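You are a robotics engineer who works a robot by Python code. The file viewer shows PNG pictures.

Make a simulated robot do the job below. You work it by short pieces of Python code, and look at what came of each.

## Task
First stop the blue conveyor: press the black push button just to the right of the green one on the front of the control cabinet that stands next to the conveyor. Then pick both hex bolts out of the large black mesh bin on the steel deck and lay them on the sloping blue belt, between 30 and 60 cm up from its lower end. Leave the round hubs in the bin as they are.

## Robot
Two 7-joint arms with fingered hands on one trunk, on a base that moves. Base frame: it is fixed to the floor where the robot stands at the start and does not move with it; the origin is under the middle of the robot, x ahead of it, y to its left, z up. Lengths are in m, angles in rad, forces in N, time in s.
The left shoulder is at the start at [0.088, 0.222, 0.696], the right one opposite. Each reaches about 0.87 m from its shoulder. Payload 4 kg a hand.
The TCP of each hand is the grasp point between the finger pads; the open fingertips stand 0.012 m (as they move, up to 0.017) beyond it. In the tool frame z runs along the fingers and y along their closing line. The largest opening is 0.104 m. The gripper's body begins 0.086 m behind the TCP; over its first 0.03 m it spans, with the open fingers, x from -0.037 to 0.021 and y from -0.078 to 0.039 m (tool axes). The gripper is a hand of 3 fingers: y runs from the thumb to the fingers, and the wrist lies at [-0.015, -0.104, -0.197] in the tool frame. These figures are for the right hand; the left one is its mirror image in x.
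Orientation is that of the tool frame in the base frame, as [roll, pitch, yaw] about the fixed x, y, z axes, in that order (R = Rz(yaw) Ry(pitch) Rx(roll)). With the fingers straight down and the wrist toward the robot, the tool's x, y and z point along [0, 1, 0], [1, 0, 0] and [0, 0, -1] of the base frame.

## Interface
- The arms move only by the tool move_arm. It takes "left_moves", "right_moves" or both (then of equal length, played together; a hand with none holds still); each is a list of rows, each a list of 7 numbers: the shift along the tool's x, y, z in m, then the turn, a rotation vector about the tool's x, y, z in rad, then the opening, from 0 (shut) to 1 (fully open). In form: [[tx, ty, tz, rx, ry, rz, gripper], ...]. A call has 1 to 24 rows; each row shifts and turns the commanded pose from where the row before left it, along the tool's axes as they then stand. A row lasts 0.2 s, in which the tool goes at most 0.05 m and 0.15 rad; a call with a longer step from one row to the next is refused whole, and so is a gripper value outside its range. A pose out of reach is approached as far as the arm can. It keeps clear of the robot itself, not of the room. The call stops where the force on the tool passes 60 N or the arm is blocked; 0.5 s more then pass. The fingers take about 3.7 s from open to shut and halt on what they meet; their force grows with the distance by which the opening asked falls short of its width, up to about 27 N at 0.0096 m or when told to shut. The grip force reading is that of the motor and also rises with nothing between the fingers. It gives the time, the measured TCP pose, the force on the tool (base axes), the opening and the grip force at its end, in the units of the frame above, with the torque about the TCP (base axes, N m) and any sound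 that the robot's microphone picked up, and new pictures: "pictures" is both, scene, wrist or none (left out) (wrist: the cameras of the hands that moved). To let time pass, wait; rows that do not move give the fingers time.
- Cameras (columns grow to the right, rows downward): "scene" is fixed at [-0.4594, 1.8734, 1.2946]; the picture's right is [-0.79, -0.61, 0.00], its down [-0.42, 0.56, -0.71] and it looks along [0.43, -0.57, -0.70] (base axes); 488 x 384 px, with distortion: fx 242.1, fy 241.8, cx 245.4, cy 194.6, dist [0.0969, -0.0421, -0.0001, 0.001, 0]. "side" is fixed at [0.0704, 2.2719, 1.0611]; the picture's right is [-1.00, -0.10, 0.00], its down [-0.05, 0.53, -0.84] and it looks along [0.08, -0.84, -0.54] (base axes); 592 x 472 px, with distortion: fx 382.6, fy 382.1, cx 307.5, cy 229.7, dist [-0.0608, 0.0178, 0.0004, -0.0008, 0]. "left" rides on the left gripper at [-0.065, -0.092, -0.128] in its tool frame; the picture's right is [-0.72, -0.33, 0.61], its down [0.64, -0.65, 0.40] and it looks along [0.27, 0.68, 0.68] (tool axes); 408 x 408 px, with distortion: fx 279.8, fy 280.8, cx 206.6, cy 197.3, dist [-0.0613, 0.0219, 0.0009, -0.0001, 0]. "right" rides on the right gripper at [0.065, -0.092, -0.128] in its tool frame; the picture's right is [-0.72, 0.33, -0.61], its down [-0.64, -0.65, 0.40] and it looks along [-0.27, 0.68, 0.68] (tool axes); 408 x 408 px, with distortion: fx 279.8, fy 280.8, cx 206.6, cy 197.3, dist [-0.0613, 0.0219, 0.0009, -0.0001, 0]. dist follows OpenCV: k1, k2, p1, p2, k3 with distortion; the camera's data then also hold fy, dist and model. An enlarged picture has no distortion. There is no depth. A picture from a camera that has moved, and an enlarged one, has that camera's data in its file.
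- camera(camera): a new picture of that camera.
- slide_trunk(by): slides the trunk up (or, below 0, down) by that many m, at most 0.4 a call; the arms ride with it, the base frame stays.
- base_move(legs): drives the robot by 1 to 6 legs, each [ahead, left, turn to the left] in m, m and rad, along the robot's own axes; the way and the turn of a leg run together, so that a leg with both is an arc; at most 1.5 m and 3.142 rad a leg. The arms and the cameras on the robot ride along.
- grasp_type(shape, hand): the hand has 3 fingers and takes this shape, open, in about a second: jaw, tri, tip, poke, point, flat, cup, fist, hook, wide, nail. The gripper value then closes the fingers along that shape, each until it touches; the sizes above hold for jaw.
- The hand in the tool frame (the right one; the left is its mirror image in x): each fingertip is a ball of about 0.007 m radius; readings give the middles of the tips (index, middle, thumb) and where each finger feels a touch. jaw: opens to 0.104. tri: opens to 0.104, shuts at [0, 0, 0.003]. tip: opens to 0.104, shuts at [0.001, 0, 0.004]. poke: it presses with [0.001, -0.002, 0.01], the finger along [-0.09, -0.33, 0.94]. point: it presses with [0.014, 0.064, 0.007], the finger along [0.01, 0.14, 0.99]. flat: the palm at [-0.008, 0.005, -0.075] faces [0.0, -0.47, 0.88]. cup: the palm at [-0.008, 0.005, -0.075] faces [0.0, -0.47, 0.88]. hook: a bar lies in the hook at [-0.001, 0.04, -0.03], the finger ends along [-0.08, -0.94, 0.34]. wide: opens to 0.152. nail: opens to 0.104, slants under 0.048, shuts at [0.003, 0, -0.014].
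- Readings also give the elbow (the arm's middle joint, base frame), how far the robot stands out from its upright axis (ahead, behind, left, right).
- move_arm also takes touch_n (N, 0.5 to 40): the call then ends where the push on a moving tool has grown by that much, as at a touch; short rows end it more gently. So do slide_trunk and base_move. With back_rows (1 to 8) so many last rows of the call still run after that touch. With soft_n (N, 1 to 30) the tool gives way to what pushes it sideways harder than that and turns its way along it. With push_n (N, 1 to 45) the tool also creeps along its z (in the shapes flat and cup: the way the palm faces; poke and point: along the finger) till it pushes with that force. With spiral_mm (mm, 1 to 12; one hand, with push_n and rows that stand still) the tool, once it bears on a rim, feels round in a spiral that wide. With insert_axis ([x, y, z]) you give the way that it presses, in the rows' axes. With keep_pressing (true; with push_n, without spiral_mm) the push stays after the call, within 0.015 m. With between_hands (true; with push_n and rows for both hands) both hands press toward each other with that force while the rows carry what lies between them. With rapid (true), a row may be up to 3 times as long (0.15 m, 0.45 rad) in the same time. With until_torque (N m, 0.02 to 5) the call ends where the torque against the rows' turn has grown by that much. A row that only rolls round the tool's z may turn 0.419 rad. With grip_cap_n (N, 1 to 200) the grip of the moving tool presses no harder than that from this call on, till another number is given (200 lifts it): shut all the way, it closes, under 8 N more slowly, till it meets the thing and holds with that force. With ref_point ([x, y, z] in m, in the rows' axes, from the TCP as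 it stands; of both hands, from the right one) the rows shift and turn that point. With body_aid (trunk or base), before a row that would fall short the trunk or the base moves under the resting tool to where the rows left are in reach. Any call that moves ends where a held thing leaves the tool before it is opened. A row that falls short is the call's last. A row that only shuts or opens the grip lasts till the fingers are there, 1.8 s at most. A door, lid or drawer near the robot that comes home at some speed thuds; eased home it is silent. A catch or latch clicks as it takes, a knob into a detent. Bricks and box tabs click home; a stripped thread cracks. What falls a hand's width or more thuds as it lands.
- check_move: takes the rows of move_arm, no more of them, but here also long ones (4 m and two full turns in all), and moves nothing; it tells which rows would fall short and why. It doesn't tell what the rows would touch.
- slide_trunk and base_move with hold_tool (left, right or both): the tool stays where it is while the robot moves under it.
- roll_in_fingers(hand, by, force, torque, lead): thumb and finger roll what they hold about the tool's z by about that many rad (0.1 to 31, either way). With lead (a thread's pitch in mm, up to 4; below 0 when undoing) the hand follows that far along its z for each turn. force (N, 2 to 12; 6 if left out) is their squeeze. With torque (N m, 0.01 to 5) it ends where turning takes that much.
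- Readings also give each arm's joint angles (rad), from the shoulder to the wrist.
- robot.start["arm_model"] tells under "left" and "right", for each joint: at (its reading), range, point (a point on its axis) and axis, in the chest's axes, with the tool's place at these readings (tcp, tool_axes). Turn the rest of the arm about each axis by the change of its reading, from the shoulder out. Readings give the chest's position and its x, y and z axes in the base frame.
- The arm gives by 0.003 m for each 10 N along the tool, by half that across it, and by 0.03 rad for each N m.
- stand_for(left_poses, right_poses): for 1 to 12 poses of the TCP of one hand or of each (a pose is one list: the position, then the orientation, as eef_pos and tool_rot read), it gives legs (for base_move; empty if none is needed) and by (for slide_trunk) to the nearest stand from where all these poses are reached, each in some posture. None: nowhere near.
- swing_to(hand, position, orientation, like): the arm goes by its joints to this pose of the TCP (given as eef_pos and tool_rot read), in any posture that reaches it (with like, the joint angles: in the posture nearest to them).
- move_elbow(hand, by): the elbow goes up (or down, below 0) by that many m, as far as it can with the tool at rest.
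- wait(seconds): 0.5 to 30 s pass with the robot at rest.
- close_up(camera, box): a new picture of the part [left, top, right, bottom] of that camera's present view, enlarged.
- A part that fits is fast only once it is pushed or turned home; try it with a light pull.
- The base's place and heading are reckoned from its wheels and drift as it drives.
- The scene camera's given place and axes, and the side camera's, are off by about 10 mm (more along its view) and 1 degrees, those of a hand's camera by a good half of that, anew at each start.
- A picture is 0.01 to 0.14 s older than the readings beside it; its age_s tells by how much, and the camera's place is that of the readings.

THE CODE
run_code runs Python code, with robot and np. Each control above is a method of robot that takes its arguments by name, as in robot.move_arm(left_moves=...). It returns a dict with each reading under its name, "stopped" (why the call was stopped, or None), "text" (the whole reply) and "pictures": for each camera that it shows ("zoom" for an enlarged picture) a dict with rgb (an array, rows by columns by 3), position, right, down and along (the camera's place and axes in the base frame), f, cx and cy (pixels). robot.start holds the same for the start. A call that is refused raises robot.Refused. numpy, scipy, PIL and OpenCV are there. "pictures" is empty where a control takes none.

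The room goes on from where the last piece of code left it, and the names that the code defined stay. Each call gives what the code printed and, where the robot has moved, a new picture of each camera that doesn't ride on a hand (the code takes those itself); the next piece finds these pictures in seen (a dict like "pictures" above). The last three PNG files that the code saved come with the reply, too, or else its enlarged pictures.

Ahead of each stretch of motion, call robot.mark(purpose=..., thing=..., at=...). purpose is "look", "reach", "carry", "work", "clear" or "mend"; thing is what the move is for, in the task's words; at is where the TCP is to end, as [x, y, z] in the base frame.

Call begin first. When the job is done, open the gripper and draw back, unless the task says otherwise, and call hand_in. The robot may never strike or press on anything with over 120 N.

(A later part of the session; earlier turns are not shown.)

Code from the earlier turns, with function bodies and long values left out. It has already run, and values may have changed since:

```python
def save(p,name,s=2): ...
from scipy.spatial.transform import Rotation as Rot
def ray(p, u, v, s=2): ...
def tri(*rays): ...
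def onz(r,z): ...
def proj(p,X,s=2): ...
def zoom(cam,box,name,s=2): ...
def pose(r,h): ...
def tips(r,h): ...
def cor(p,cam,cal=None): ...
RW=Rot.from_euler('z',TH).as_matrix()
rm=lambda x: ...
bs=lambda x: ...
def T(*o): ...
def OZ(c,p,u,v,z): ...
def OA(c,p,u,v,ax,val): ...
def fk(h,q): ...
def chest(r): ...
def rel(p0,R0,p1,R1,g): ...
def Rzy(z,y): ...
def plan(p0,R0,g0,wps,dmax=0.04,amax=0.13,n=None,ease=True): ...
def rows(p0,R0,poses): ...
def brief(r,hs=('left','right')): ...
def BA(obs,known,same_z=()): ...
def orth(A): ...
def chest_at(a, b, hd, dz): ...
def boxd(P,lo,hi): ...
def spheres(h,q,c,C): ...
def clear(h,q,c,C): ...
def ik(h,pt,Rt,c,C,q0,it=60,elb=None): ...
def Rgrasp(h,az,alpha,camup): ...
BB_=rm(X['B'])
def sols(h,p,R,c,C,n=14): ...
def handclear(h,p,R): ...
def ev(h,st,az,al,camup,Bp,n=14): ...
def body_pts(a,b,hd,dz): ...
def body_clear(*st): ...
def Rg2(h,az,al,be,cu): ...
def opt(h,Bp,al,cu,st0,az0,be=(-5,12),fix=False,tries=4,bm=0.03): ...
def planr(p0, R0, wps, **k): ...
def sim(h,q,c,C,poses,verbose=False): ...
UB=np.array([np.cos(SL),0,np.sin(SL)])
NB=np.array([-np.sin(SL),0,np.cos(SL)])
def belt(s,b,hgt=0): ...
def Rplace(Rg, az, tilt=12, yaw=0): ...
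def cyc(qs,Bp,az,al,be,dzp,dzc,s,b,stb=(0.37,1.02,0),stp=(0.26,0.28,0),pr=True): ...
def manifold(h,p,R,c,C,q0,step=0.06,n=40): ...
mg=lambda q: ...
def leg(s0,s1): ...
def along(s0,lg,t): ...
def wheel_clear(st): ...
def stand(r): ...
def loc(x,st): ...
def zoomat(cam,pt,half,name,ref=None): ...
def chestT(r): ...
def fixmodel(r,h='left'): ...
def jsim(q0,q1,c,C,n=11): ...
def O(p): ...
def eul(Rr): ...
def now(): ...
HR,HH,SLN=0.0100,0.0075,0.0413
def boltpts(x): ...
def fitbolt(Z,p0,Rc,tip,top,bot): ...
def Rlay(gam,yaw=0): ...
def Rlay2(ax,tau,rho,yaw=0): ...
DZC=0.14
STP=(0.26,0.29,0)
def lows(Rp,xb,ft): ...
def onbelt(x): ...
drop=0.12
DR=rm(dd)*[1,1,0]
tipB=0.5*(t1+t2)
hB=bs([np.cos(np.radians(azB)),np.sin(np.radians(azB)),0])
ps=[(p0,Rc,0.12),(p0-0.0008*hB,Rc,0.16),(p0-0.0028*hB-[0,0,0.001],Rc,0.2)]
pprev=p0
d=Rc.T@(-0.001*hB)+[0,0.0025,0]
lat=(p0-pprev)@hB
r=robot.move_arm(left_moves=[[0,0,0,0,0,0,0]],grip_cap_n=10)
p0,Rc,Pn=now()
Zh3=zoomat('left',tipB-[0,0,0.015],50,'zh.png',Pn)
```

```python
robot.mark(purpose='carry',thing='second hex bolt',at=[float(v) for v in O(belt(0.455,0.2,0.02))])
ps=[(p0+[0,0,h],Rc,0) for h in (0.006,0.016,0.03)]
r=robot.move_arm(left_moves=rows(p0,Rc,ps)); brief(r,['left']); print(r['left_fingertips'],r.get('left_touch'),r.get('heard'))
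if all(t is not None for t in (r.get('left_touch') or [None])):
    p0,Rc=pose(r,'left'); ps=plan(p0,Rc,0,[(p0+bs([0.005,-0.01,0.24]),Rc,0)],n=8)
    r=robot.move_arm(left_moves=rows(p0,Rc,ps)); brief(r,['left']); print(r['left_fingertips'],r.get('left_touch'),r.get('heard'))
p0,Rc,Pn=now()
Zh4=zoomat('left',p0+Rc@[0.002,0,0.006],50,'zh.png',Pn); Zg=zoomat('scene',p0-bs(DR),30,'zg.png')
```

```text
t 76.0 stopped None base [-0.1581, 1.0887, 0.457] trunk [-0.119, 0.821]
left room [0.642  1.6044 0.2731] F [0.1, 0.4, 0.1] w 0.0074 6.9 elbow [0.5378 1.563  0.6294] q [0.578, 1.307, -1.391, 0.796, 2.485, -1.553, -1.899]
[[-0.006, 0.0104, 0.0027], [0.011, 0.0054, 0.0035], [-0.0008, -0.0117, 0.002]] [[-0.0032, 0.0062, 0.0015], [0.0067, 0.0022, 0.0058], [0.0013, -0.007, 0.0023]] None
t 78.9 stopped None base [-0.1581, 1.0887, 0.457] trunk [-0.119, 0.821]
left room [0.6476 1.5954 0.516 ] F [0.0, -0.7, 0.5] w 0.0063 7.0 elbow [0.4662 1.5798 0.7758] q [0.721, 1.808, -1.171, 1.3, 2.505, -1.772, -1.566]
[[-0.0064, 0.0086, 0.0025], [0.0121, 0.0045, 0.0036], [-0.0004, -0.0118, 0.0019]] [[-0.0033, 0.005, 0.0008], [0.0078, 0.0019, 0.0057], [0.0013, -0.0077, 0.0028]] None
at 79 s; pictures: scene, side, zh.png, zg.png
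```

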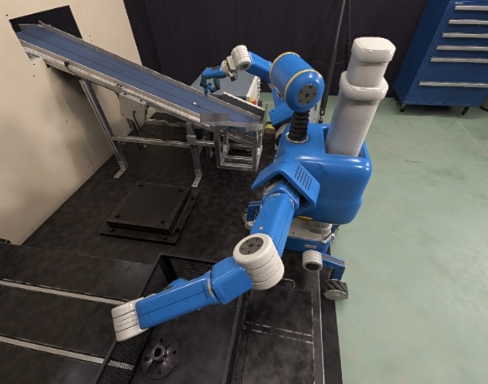

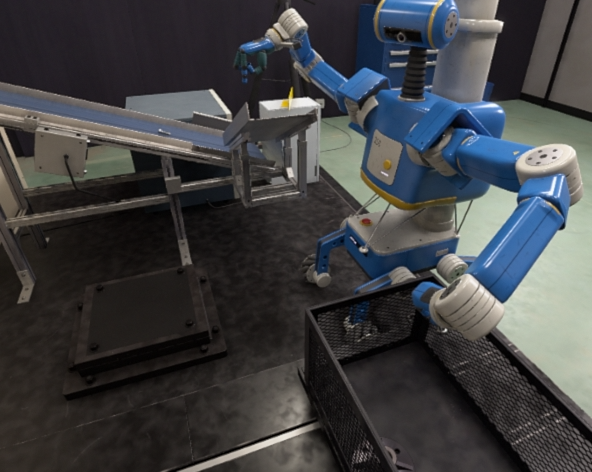

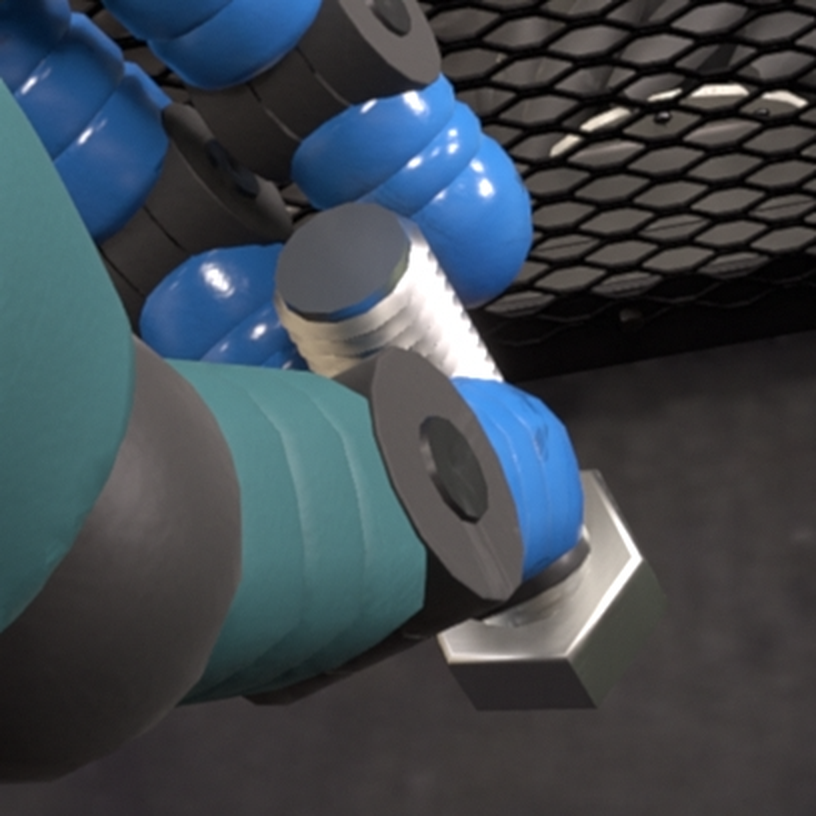

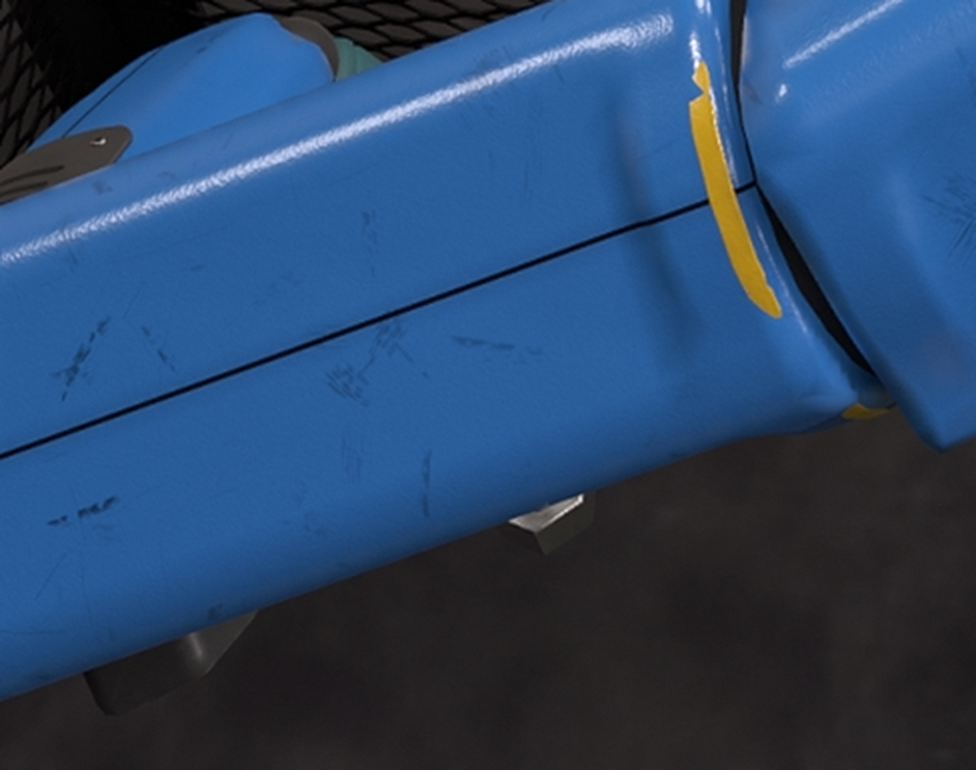

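```python
xb=fitbolt(Zh4,p0,Rc,(343,260),{0:(448,661),1:(568,657),2:(640,558),3:(597,470)},{0:(475,710),1:(598,707),2:(667,602)})
axb=boltpts(xb)[0][:,2]; axe=axb+[-0.09,0,0]; axe/=np.linalg.norm(axe)
cb,Cb=chestT(r); qL=np.array(r['left_joint angles'])
sB,bB=0.46,0.205
Rp=Rlay2(axe,23,20); carry=np.array([1.03,0.215,0.79]); pl=belt(sB,bB,0.022)
c,C=chest_at(*STP,DZC); qc,e=ik('left',carry,Rp,c,C,[2.05,0.5,-2.0,1.23,1.4,-0.3,-0.7]); print(qc,e)
print(sim('left',qc,c,C,planr(carry,Rp,[(pl,Rp)])),'cam',pl+Rp@[-0.069,-0.102,-0.138])
worst=min(clear('left',qL+(qc-qL)*t,cb+[0,0,drop],Cb)[0] for t in np.linspace(0,1,21)); zmin=min((cb+[0,0,drop]+Cb@fk('left',qL+(qc-qL)*t)[0])[2] for t in np.linspace(0,1,21)); print(worst,zmin)
jsim(qL,qc,cb+[0,0,drop],Cb,9)
if zmin>0.54 and e<1e-3:
    r=robot.slide_trunk(by=drop); brief(r,['left']); print(r.get('left_touch'))
    st=stand(r); Cz=Rot.from_euler('z',st[2],degrees=True).as_matrix()
    cpos=np.array([st[0],st[1],0])+Cz@(carry-[STP[0],STP[1],0])
    if r['stopped'] is None and r.get('left_touch'):
        r=robot.swing_to(hand='left',position=[float(v) for v in bs(cpos)],orientation=eul(Cz@Rp),like=[float(v) for v in qc]); brief(r); print(r['left_fingertips'],r.get('left_touch'),r.get('heard'))
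        qL=np.array(r['left_joint angles']); st=stand(r); lg=leg(st,(STP[0]+0.002,STP[1],0))
        cl=min(clear('left',qL,*chest_at(*along(st,lg,t),DZC))[0] for t in np.linspace(0,1,30)); print(cl)
        if cl[0]>0.045 and r['stopped'] is None and r.get('left_touch'):
            r=robot.base_move(legs=[lg]); brief(r); print(stand(r),r['left_fingertips'],r.get('left_touch'),r.get('heard'))
    p0,Rc,Pn=now()
    Zh7=zoomat('left',p0+Rc@[0.002,0,0.006],50,'zh.png',Pn); Zg7=zoomat('scene',p0,30,'zg.png'); Zf7=zoomat('side',p0,45,'zf.png')
    print(proj(cor(Zf7,'side'),tips(r,'left')),proj(cor(Zg7,'scene'),tips(r,'left')))
```

```text
cost 7.2 tip [-0.0067  0.0003 -0.0126] axis [ 0.3644 -0.1144  0.9242] alpha 21.5 beta -6.6
[ 1.9959  0.5682 -1.8985  1.2305  1.7133 -0.2669 -1.0721] 7.29098480078636e-06
(array([ 1.4763,  0.2874, -1.7905,  0.8696,  0.7942, -0.1099, -0.5304]), (0.067, 'sidepl', 'knuck'), array([0.6676, 0.4911, 0.793 ]), np.float64(0.00019669385277142136)) cam [0.9136 0.3262 0.5626]
(0.118, 'far', 'knuck') 0.5488010565031662
[0.643 1.597 0.627] [0.733 1.716 0.794] (0.237, 'end', 'knuck')
[0.721 1.564 0.581] [0.792 1.667 0.766] (0.173, 'far', 'knuck')
[0.805 1.517 0.554] [0.853 1.6   0.756] (0.124, 'far', 'knuck')
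[0.891 1.456 0.55 ] [0.907 1.521 0.763] (0.123, 'far', 'knuck')
[0.973 1.381 0.568] [0.947 1.431 0.785] (0.183, 'end', 'knuck')
[1.042 1.294 0.608] [0.972 1.337 0.816] (0.262, 'end', 'cam')
[1.092 1.194 0.665] [0.977 1.241 0.852] (0.311, 'chute7', 'knuck')
[1.113 1.084 0.733] [0.965 1.15  0.887] (0.239, 'chute7', 'wrist')
[1.103 0.97  0.8  ] [0.937 1.064 0.918] (0.177, 'chute7', 'wrist')
t 80.9 stopped None base [-0.1582, 1.0887, 0.457] trunk [-0.239, 0.701]
left room [0.6459 1.5949 0.6345] F [-0.5, -0.2, -1.8] w 0.0063 7.1 elbow [0.4703 1.5779 0.8996] q [0.799, 1.81, -1.26, 1.3, 2.51, -1.766, -1.573]
[[-0.0022, 0.0057, 0.0006], [0.0083, 0.0015, 0.0058], [0.0005, -0.0064, 0.0033]]
t 84.1 stopped None base [-0.1582, 1.0887, 0.456] trunk [-0.239, 0.701]
left room [1.1143 0.9646 0.7913] F [0.0, 0.9, 0.4] w 0.0065 6.5 elbow [0.7291 1.274  0.9718] q [1.951, 0.539, -1.888, 1.173, 1.805, -0.265, -1.175]
right room [0.8127 0.7699 0.9409] F [0.5, 0.2, -0.5] w 0.0001 0.0 elbow [0.5059 0.5223 0.921 ] q [1.11, 1.679, -0.26, 2.204, 1.452, -1.457, 0.915]
[[-0.0063, 0.0076, 0.0017], [0.0112, 0.0049, 0.0037], [-0.0004, -0.0118, 0.0029]] [[-0.0016, 0.0048, 0.0005], [0.0068, 0.0025, 0.0072], [0.0009, -0.0069, 0.0029]] None
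(0.086, 'chute7', 'fore')
t 88.6 stopped None base [0.1011, 0.3784, 0.475] trunk [-0.238, 0.702]
left room [1.0341 0.2277 0.7902] F [0.3, -0.4, -0.9] w 0.0042 6.6 elbow [0.649  0.5307 0.9618] q [1.93, 0.532, -1.866, 1.148, 1.817, -0.279, -1.21]
right room [0.7365 0.0274 0.9403] F [0.1, 0.2, -0.5] w 0.0001 0.0 elbow [ 0.4387 -0.2272  0.92  ] q [1.124, 1.656, -0.278, 2.194, 1.438, -1.47, 0.911]
(np.float64(0.2593191164387164), np.float64(0.29353256352480467), np.float64(0.715495268714103)) [[-0.0058, 0.0087, 0.0032], [0.011, 0.0014, 0.003], [0.0009, -0.0108, 0.0027]] [[-0.0035, 0.0055, 0.0031], [0.0061, 0.0018, 0.0033], [0.0005, -0.0048, 0.0032]] None
[[617.8385 517.3413]
 [586.7029 462.5333]
 [599.4918 484.9265]] [[506.93   412.0862]
 [484.5517 365.0903]
 [479.7278 389.8044]]
at 89 s; pictures: scene, side, zh.png, zg.png, zf.png
```

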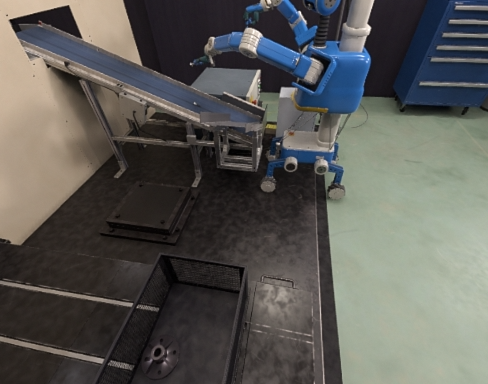

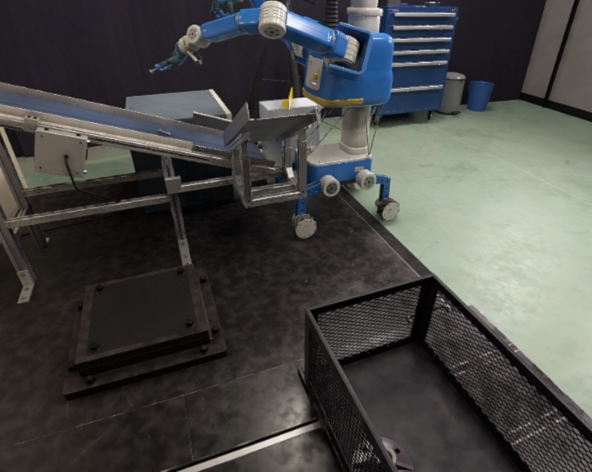

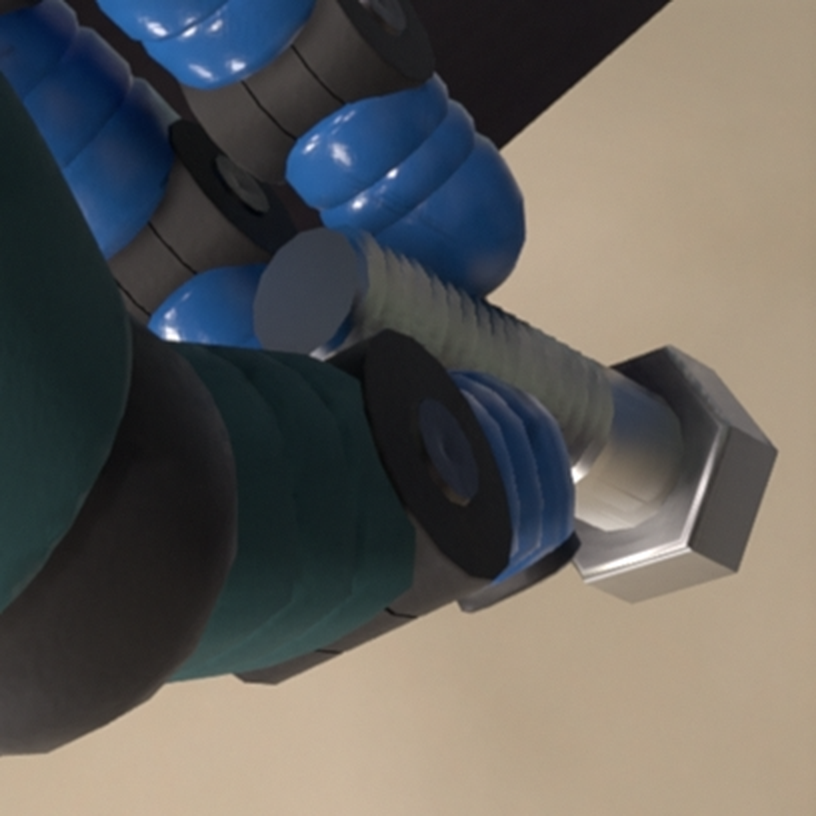

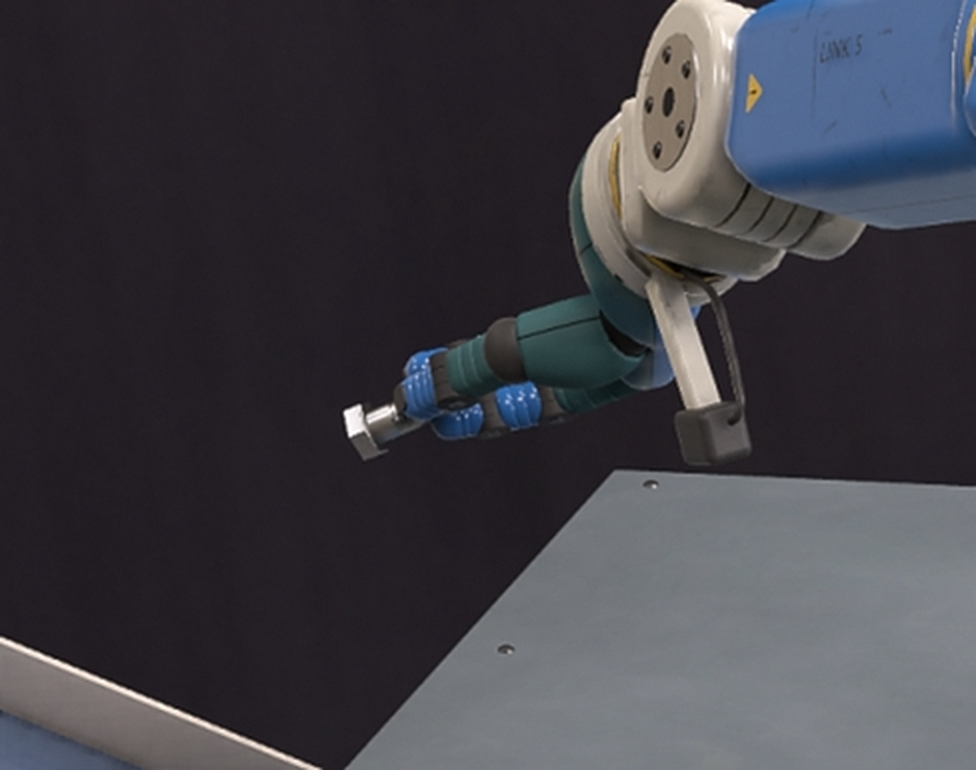

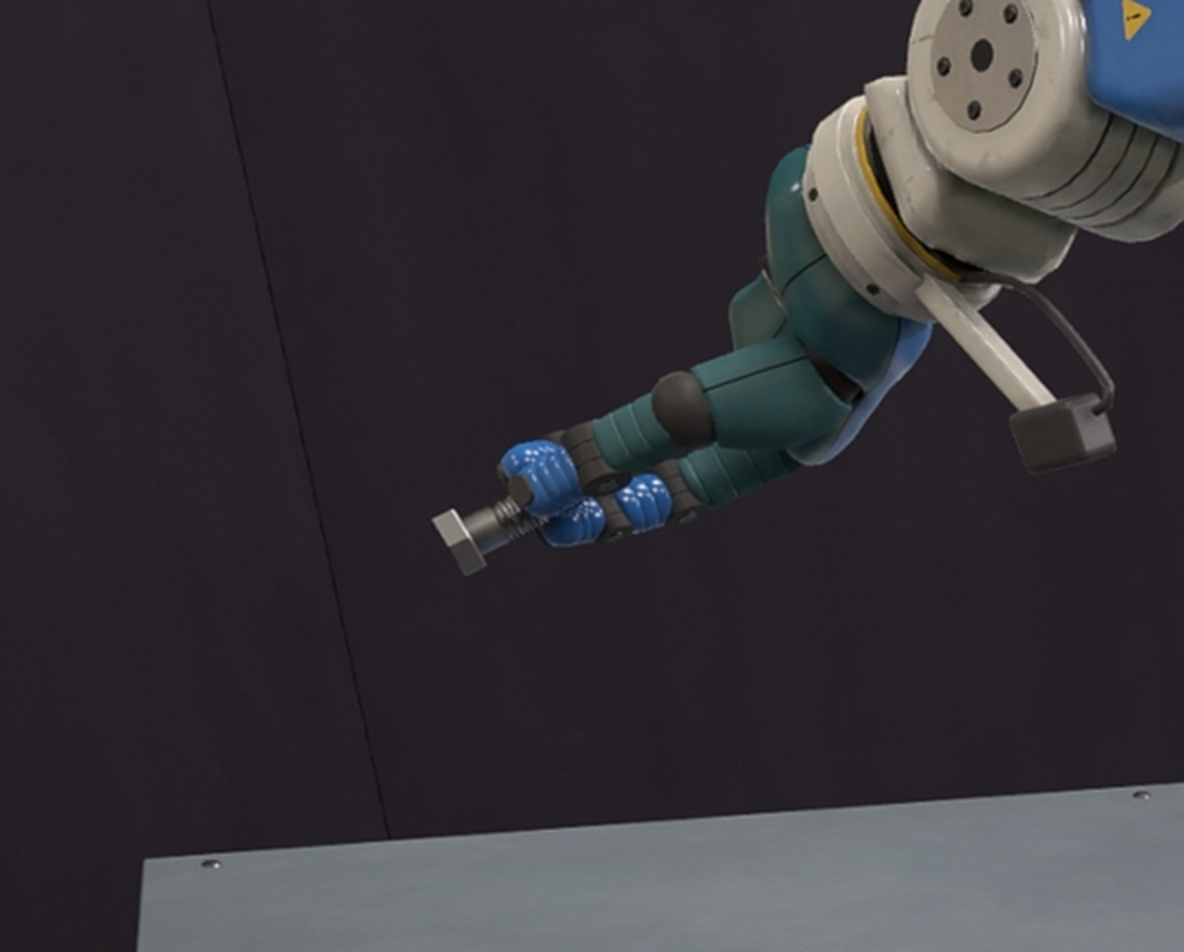

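```python
xb=fitbolt(Zh7,p0,Rc,(306,291),{0:(587,583),1:(690,547),2:(727,425),3:(669,346)},{0:(632,603),1:(737,571),2:(778,451)})
Rb,f=boltpts(xb); axb=Rb[:,2]
ds=[]
for i,a,b in ((0,(560,524),(451,420)),(2,(538,490),(419,400))):
    x,e=T(('side',Zf7,*a),('scene',Zg7,*b)); ds.append(rm(tips(r,'left')[i])-x); print(ds[-1],e)
x,e=T(('side',Zf7,459,542),('scene',Zg7,365,433)); ds.append(rm(p0+Rc@(xb[:3]+axb*(SLN+HH/2)))-x); print(ds[-1],e)
DR=np.mean(ds,0); DR[2]=0
c,C=chestT(r); qL=np.array(r['left_joint angles'])
for tau,rho in ((33,20),(35,18),(33,25)):
    Rp=Rlay2(axb,tau,rho); lw=lows(Rp,xb,r['left_fingertips']); pl=belt(0.47,0.205,0.022)
    n=Rp.T@NB
    print(tau,rho,{k:np.round(v,4) for k,v in lw.items()},'pip',np.array([-0.012,0.032,-0.033])@n-0.011,'cam at',pl+Rp@[-0.069,-0.102,-0.138])
    print(sim('left',qL,c,C,planr(rm(p0)-DR,RW.T@Rc,[(pl,Rp)])))
```

```text
cost 7.5 tip [-0.0032 -0.0001 -0.0129] axis [ 0.0136 -0.0242  0.9996] alpha 0.8 beta -1.4
[-0.0183 -0.0148 -0.001 ] [0.0003, 0.0003]
[-0.0189 -0.0181 -0.0015] [0.0008, 0.0008]
[-0.0189 -0.02   -0.0043] [0.0006, 0.0006]
33 20 {'head': np.float64(-0.0296), 'tip': np.float64(-0.0002), 'index': np.float64(-0.0162), 'dip': np.float64(-0.016), 'cam': np.float64(0.0276), 'hex': array([-0.0296, -0.0283, -0.0231])} pip -0.010573485119331115 cam at [0.9218 0.3269 0.5475]
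(array([ 1.7319,  0.022 , -2.54  ,  0.8657,  2.4892,  0.3565, -1.4693]), (0.065, 'chute0', 'wrist'), array([0.6676, 0.4303, 0.8394]), np.float64(0.00015755730366769086))
35 18 {'head': np.float64(-0.0304), 'tip': np.float64(0.0002), 'index': np.float64(-0.0159), 'dip': np.float64(-0.0149), 'cam': np.float64(0.0286), 'hex': array([-0.0304, -0.0293, -0.0238])} pip -0.008436089638834398 cam at [0.9209 0.3259 0.5483]
(array([ 1.7302,  0.0307, -2.5294,  0.8601,  2.4307,  0.3448, -1.3781]), (0.067, 'chute0', 'wrist'), array([0.6684, 0.4326, 0.8399]), np.float64(0.00017818908800865254))
33 25 {'head': np.float64(-0.0297), 'tip': np.float64(-0.0001), 'index': np.float64(-0.0166), 'dip': np.float64(-0.0171), 'cam': np.float64(0.0366), 'hex': array([-0.0297, -0.0277, -0.0237])} pip -0.0123583300594863 cam at [0.9243 0.3288 0.558 ]
(array([ 1.3921,  0.2305, -1.6426,  0.8693,  0.4741, -0.2025, -0.4881]), (0.044, 'chute4', 'elbow'), array([0.6752, 0.5064, 0.769 ]), np.float64(0.00019455661277019813))
at 89 s; pictures: none, as the robot has not moved
```

```python
Rp=Rlay2(axb,33,24); lw=lows(Rp,xb,r['left_fingertips']); sB,bB=0.465,0.205
robot.mark(purpose='carry',thing='second hex bolt',at=[float(v) for v in O(belt(sB,bB,0.022))])
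ps=plan(p0,Rc,0,[(O(belt(sB,bB,-lw['head']+0.008)),RW@Rp,0)],n=9)
rw=rows(p0,Rc,ps); ck=robot.check_move(left_moves=rw)['text']; print(ck)
if 'every row is in reach' in ck:
    r=robot.move_arm(left_moves=rw); brief(r,['left']); print(r['left_fingertips'],r.get('left_touch'),r.get('heard'))
p0,Rc,Pn=now(); print(onbelt(rm(p0)-DR))
Zh8=zoomat('left',p0+Rc@[0.002,0,0.012],60,'zh.png',Pn); Zg8=zoomat('scene',p0-bs(DR),25,'zg.png'); Zf8=zoomat('side',p0-bs(DR),35,'zf.png')
print(proj(cor(Zf8,'side'),tips(r,'left')-bs(DR)),proj(cor(Zg8,'scene'),tips(r,'left')-bs(DR)))
```

```text
every row is in reach
left fingertips at the last pose, as now bent (base frame): [[0.84, 0.622, 0.545], [0.845, 0.623, 0.563], [0.837, 0.637, 0.559]]
t 91.5 stopped None base [0.1011, 0.3785, 0.475] trunk [-0.238, 0.702]
left room [1.0296 0.1868 0.5558] F [0.4, -0.2, -0.1] w 0.0029 6.9 elbow [0.6614 0.4987 0.7659] q [1.377, 0.262, -1.613, 0.93, 0.428, -0.227, -0.454]
[[-0.0056, 0.0106, 0.003], [0.011, 0.0016, 0.004], [-0.0005, -0.0111, 0.0023]] [[-0.0027, 0.0063, 0.0033], [0.0062, 0.0033, 0.0026], [-0.0006, -0.005, 0.0027]] None
[0.4644 0.2046 0.0398]
[[620.3441 520.3045]
 [585.7141 458.0793]
 [603.714  491.3719]] [[512.1327 415.1938]
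 [489.6788 367.7982]
 [484.848  398.9638]]
at 92 s; pictures: scene, side, zh.png, zg.png, zf.png
```

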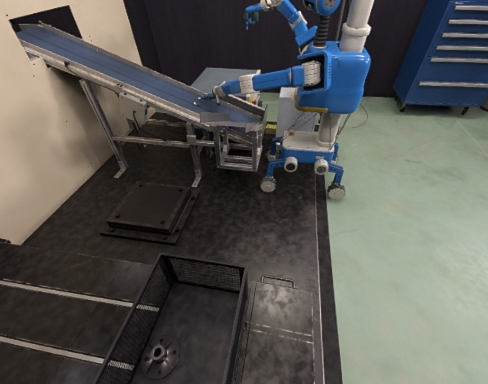

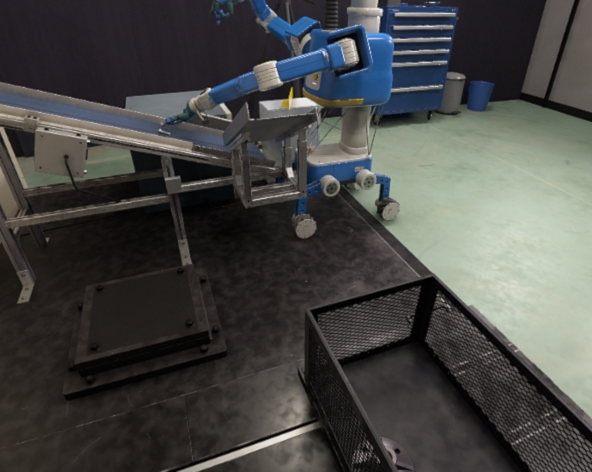

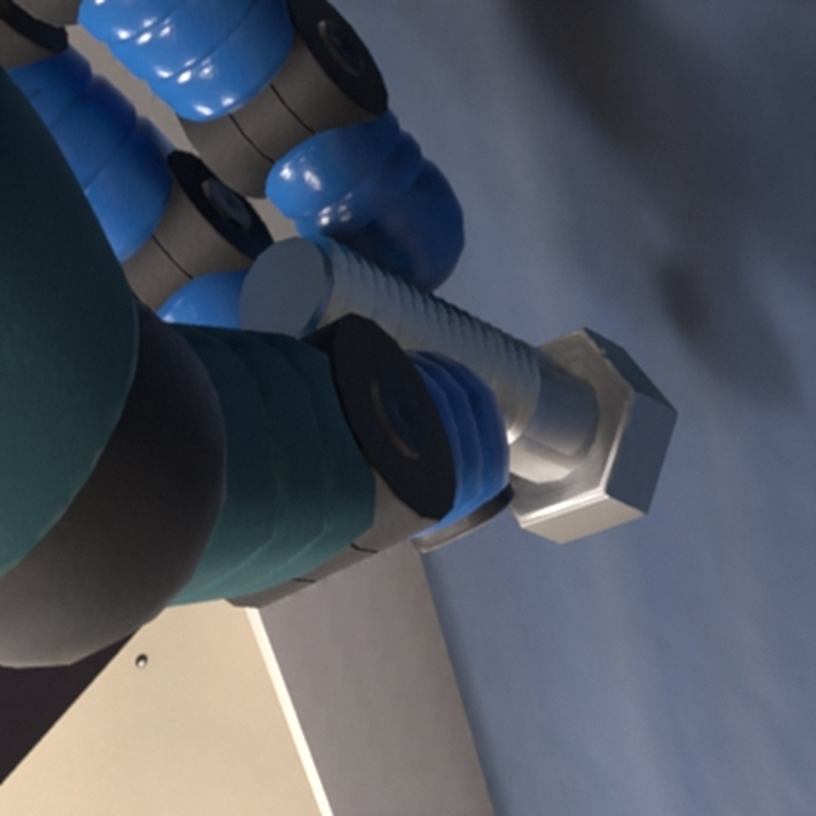

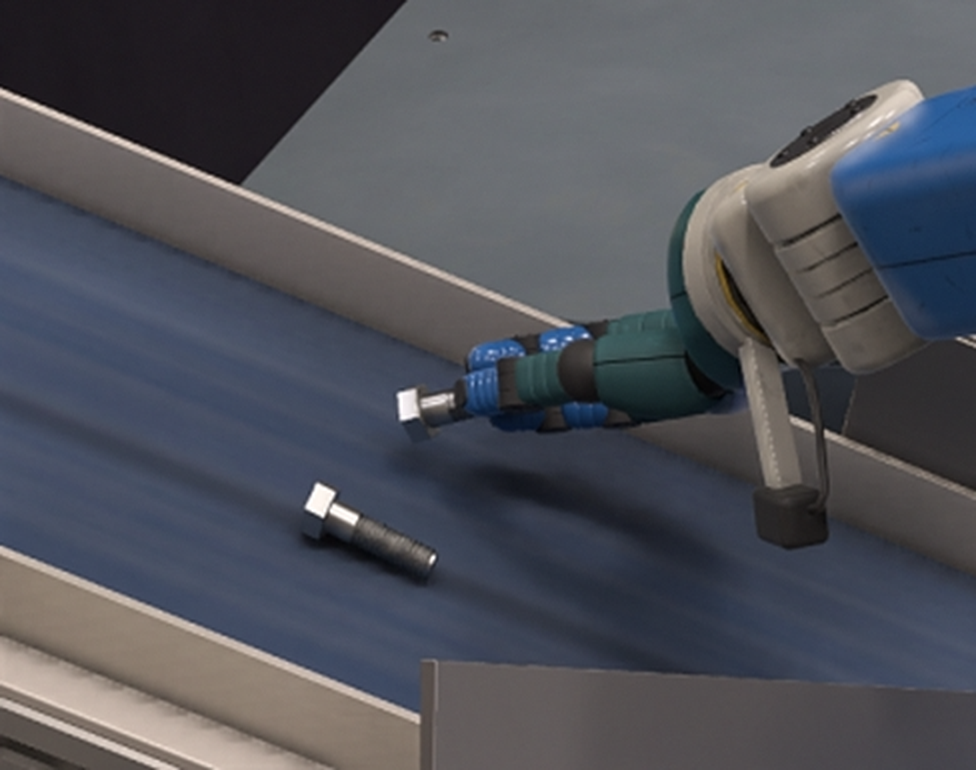

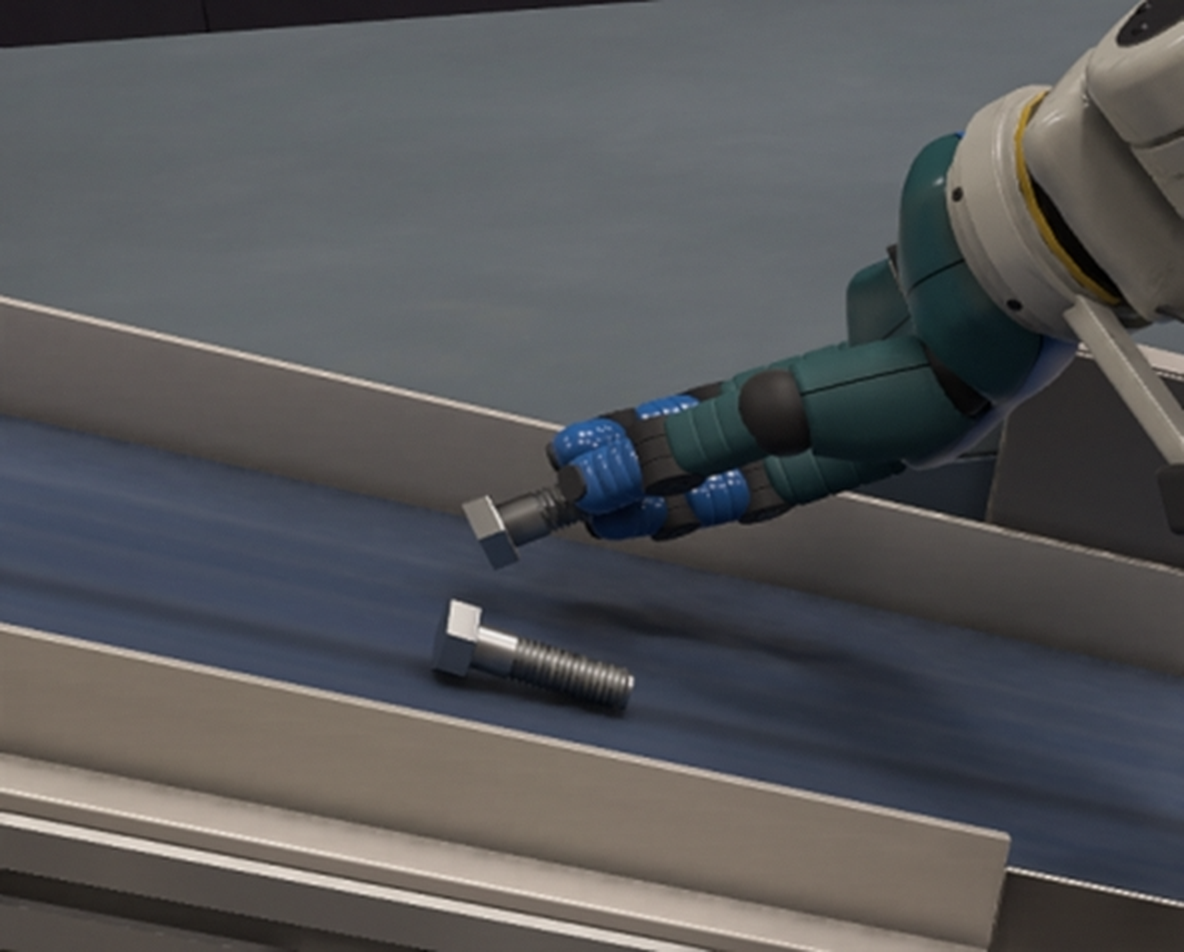

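```python
path=[(0,0.004),(0,0.0075),(0,0.010),(0.0018,0.0118),(0.0034,0.0136),(0.0048,0.0154),(0.006,0.0172)]
ps=[(p0-bs(UB)*u-bs(NB)*d,Rc,0) for u,d in path]
r=robot.move_arm(left_moves=rows(p0,Rc,ps),touch_n=8); brief(r,['left']); print(r['left_fingertips'],r.get('left_touch'),r.get('heard'))
p0,Rc,Pn=now(); print(onbelt(rm(p0)-DR))
Zh9=zoomat('left',p0+Rc@[0.002,0,0.012],60,'zh.png',Pn); Zg9=zoomat('scene',p0-bs(DR),25,'zg.png'); Zf9=zoomat('side',p0-bs(DR),35,'zf.png')
```

```text
t 93.5 stopped None base [0.1011, 0.3785, 0.475] trunk [-0.238, 0.702]
left room [1.0286 0.1879 0.5373] F [-1.3, -0.7, 2.1] w 0.0029 7.8 elbow [0.6549 0.492  0.7499] q [1.333, 0.236, -1.59, 0.883, 0.377, -0.206, -0.456]
[[-0.0056, 0.0106, 0.003], [0.0104, 0.002, 0.0034], [-0.0005, -0.0111, 0.0023]] [[-0.0036, 0.006, 0.002], [0.0067, 0.0001, 0.0075], [-0.0002, -0.0049, 0.0036]] None
[0.4588 0.2057 0.0227]
at 93 s; pictures: scene, side, zh.png, zg.png, zf.png
```

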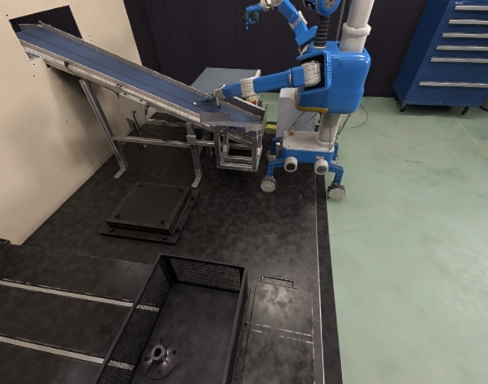

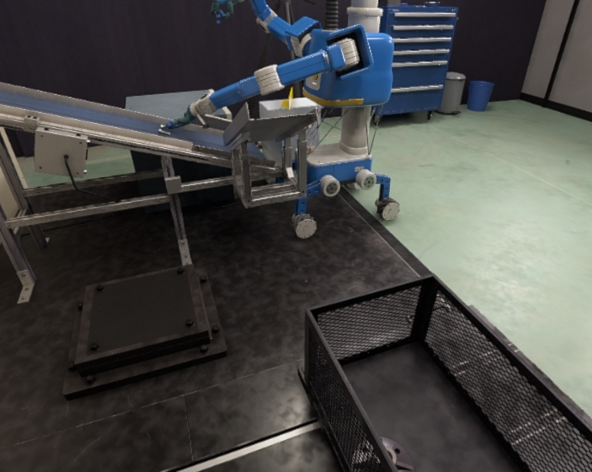

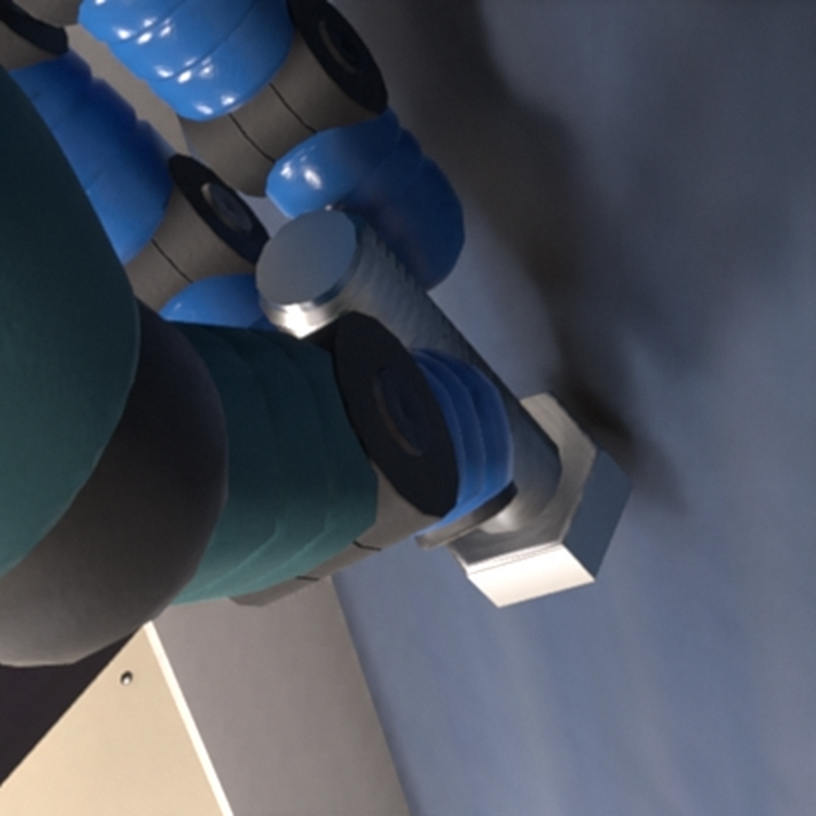

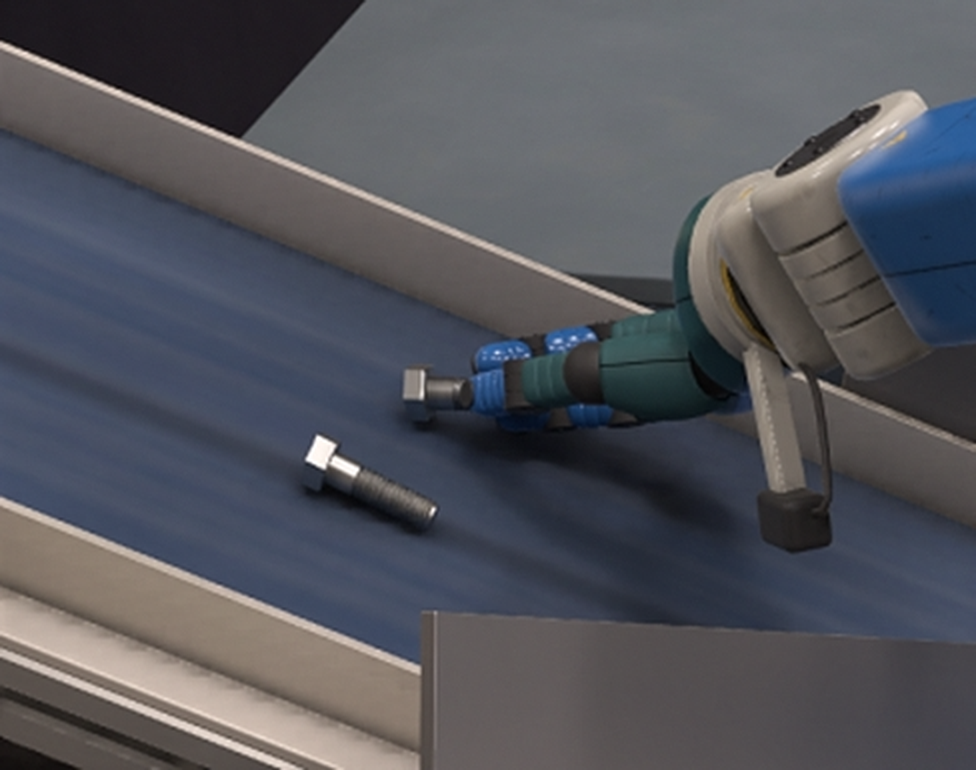

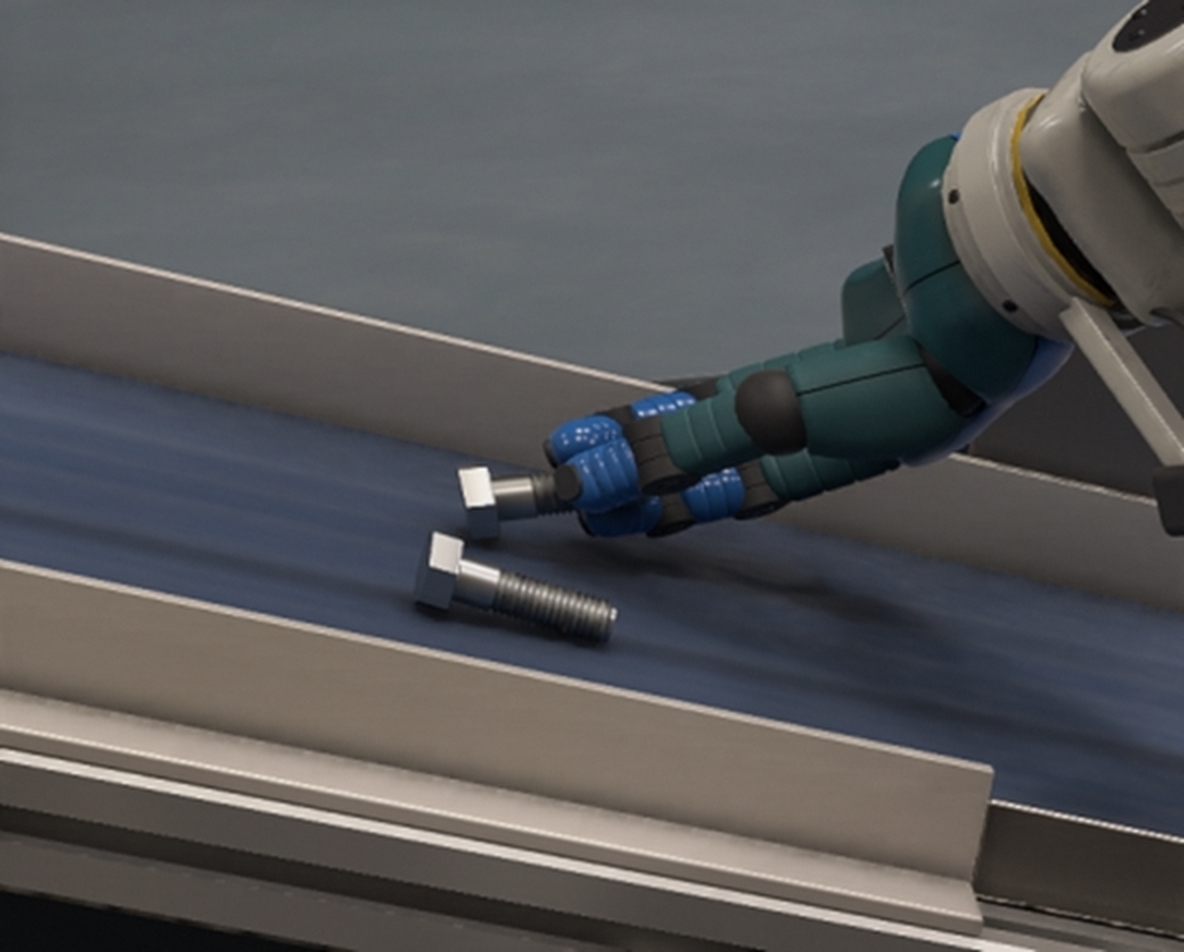

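```python
robot.mark(purpose='clear',thing='second hex bolt',at=[float(v) for v in O([0.99,0.21,0.78])])
ps=[(p0+bs([0,-0.0005*(i+1),0]),Rc,g) for i,g in enumerate((0.07,0.12,0.15,0.18,0.22))]
r=robot.move_arm(left_moves=rows(p0,Rc,ps)); brief(r,['left']); print(r['left_fingertips'],r.get('left_touch'),r.get('heard'))
p0,Rc,Pn=now()
Zh9=zoomat('left',p0+Rc@[0.002,0,0.006],70,'zh.png',Pn); Zg9=zoomat('scene',p0-bs(DR),25,'zg.png'); Zf9=zoomat('side',p0-bs(DR),35,'zf.png')
```

```text
t 95.7 stopped None base [0.1011, 0.3785, 0.475] trunk [-0.238, 0.702]
left room [1.0281 0.1835 0.5373] F [-0.5, 0.1, 0.0] w 0.0221 0.1 elbow [0.6583 0.49   0.7516] q [1.335, 0.223, -1.593, 0.869, 0.386, -0.202, -0.456]
[[-0.0064, 0.0178, 0.0032], [0.0112, 0.0178, 0.0043], [-0.0002, -0.0194, 0.0033]] None None
at 97 s; pictures: scene, side, zh.png, zg.png, zf.png
```

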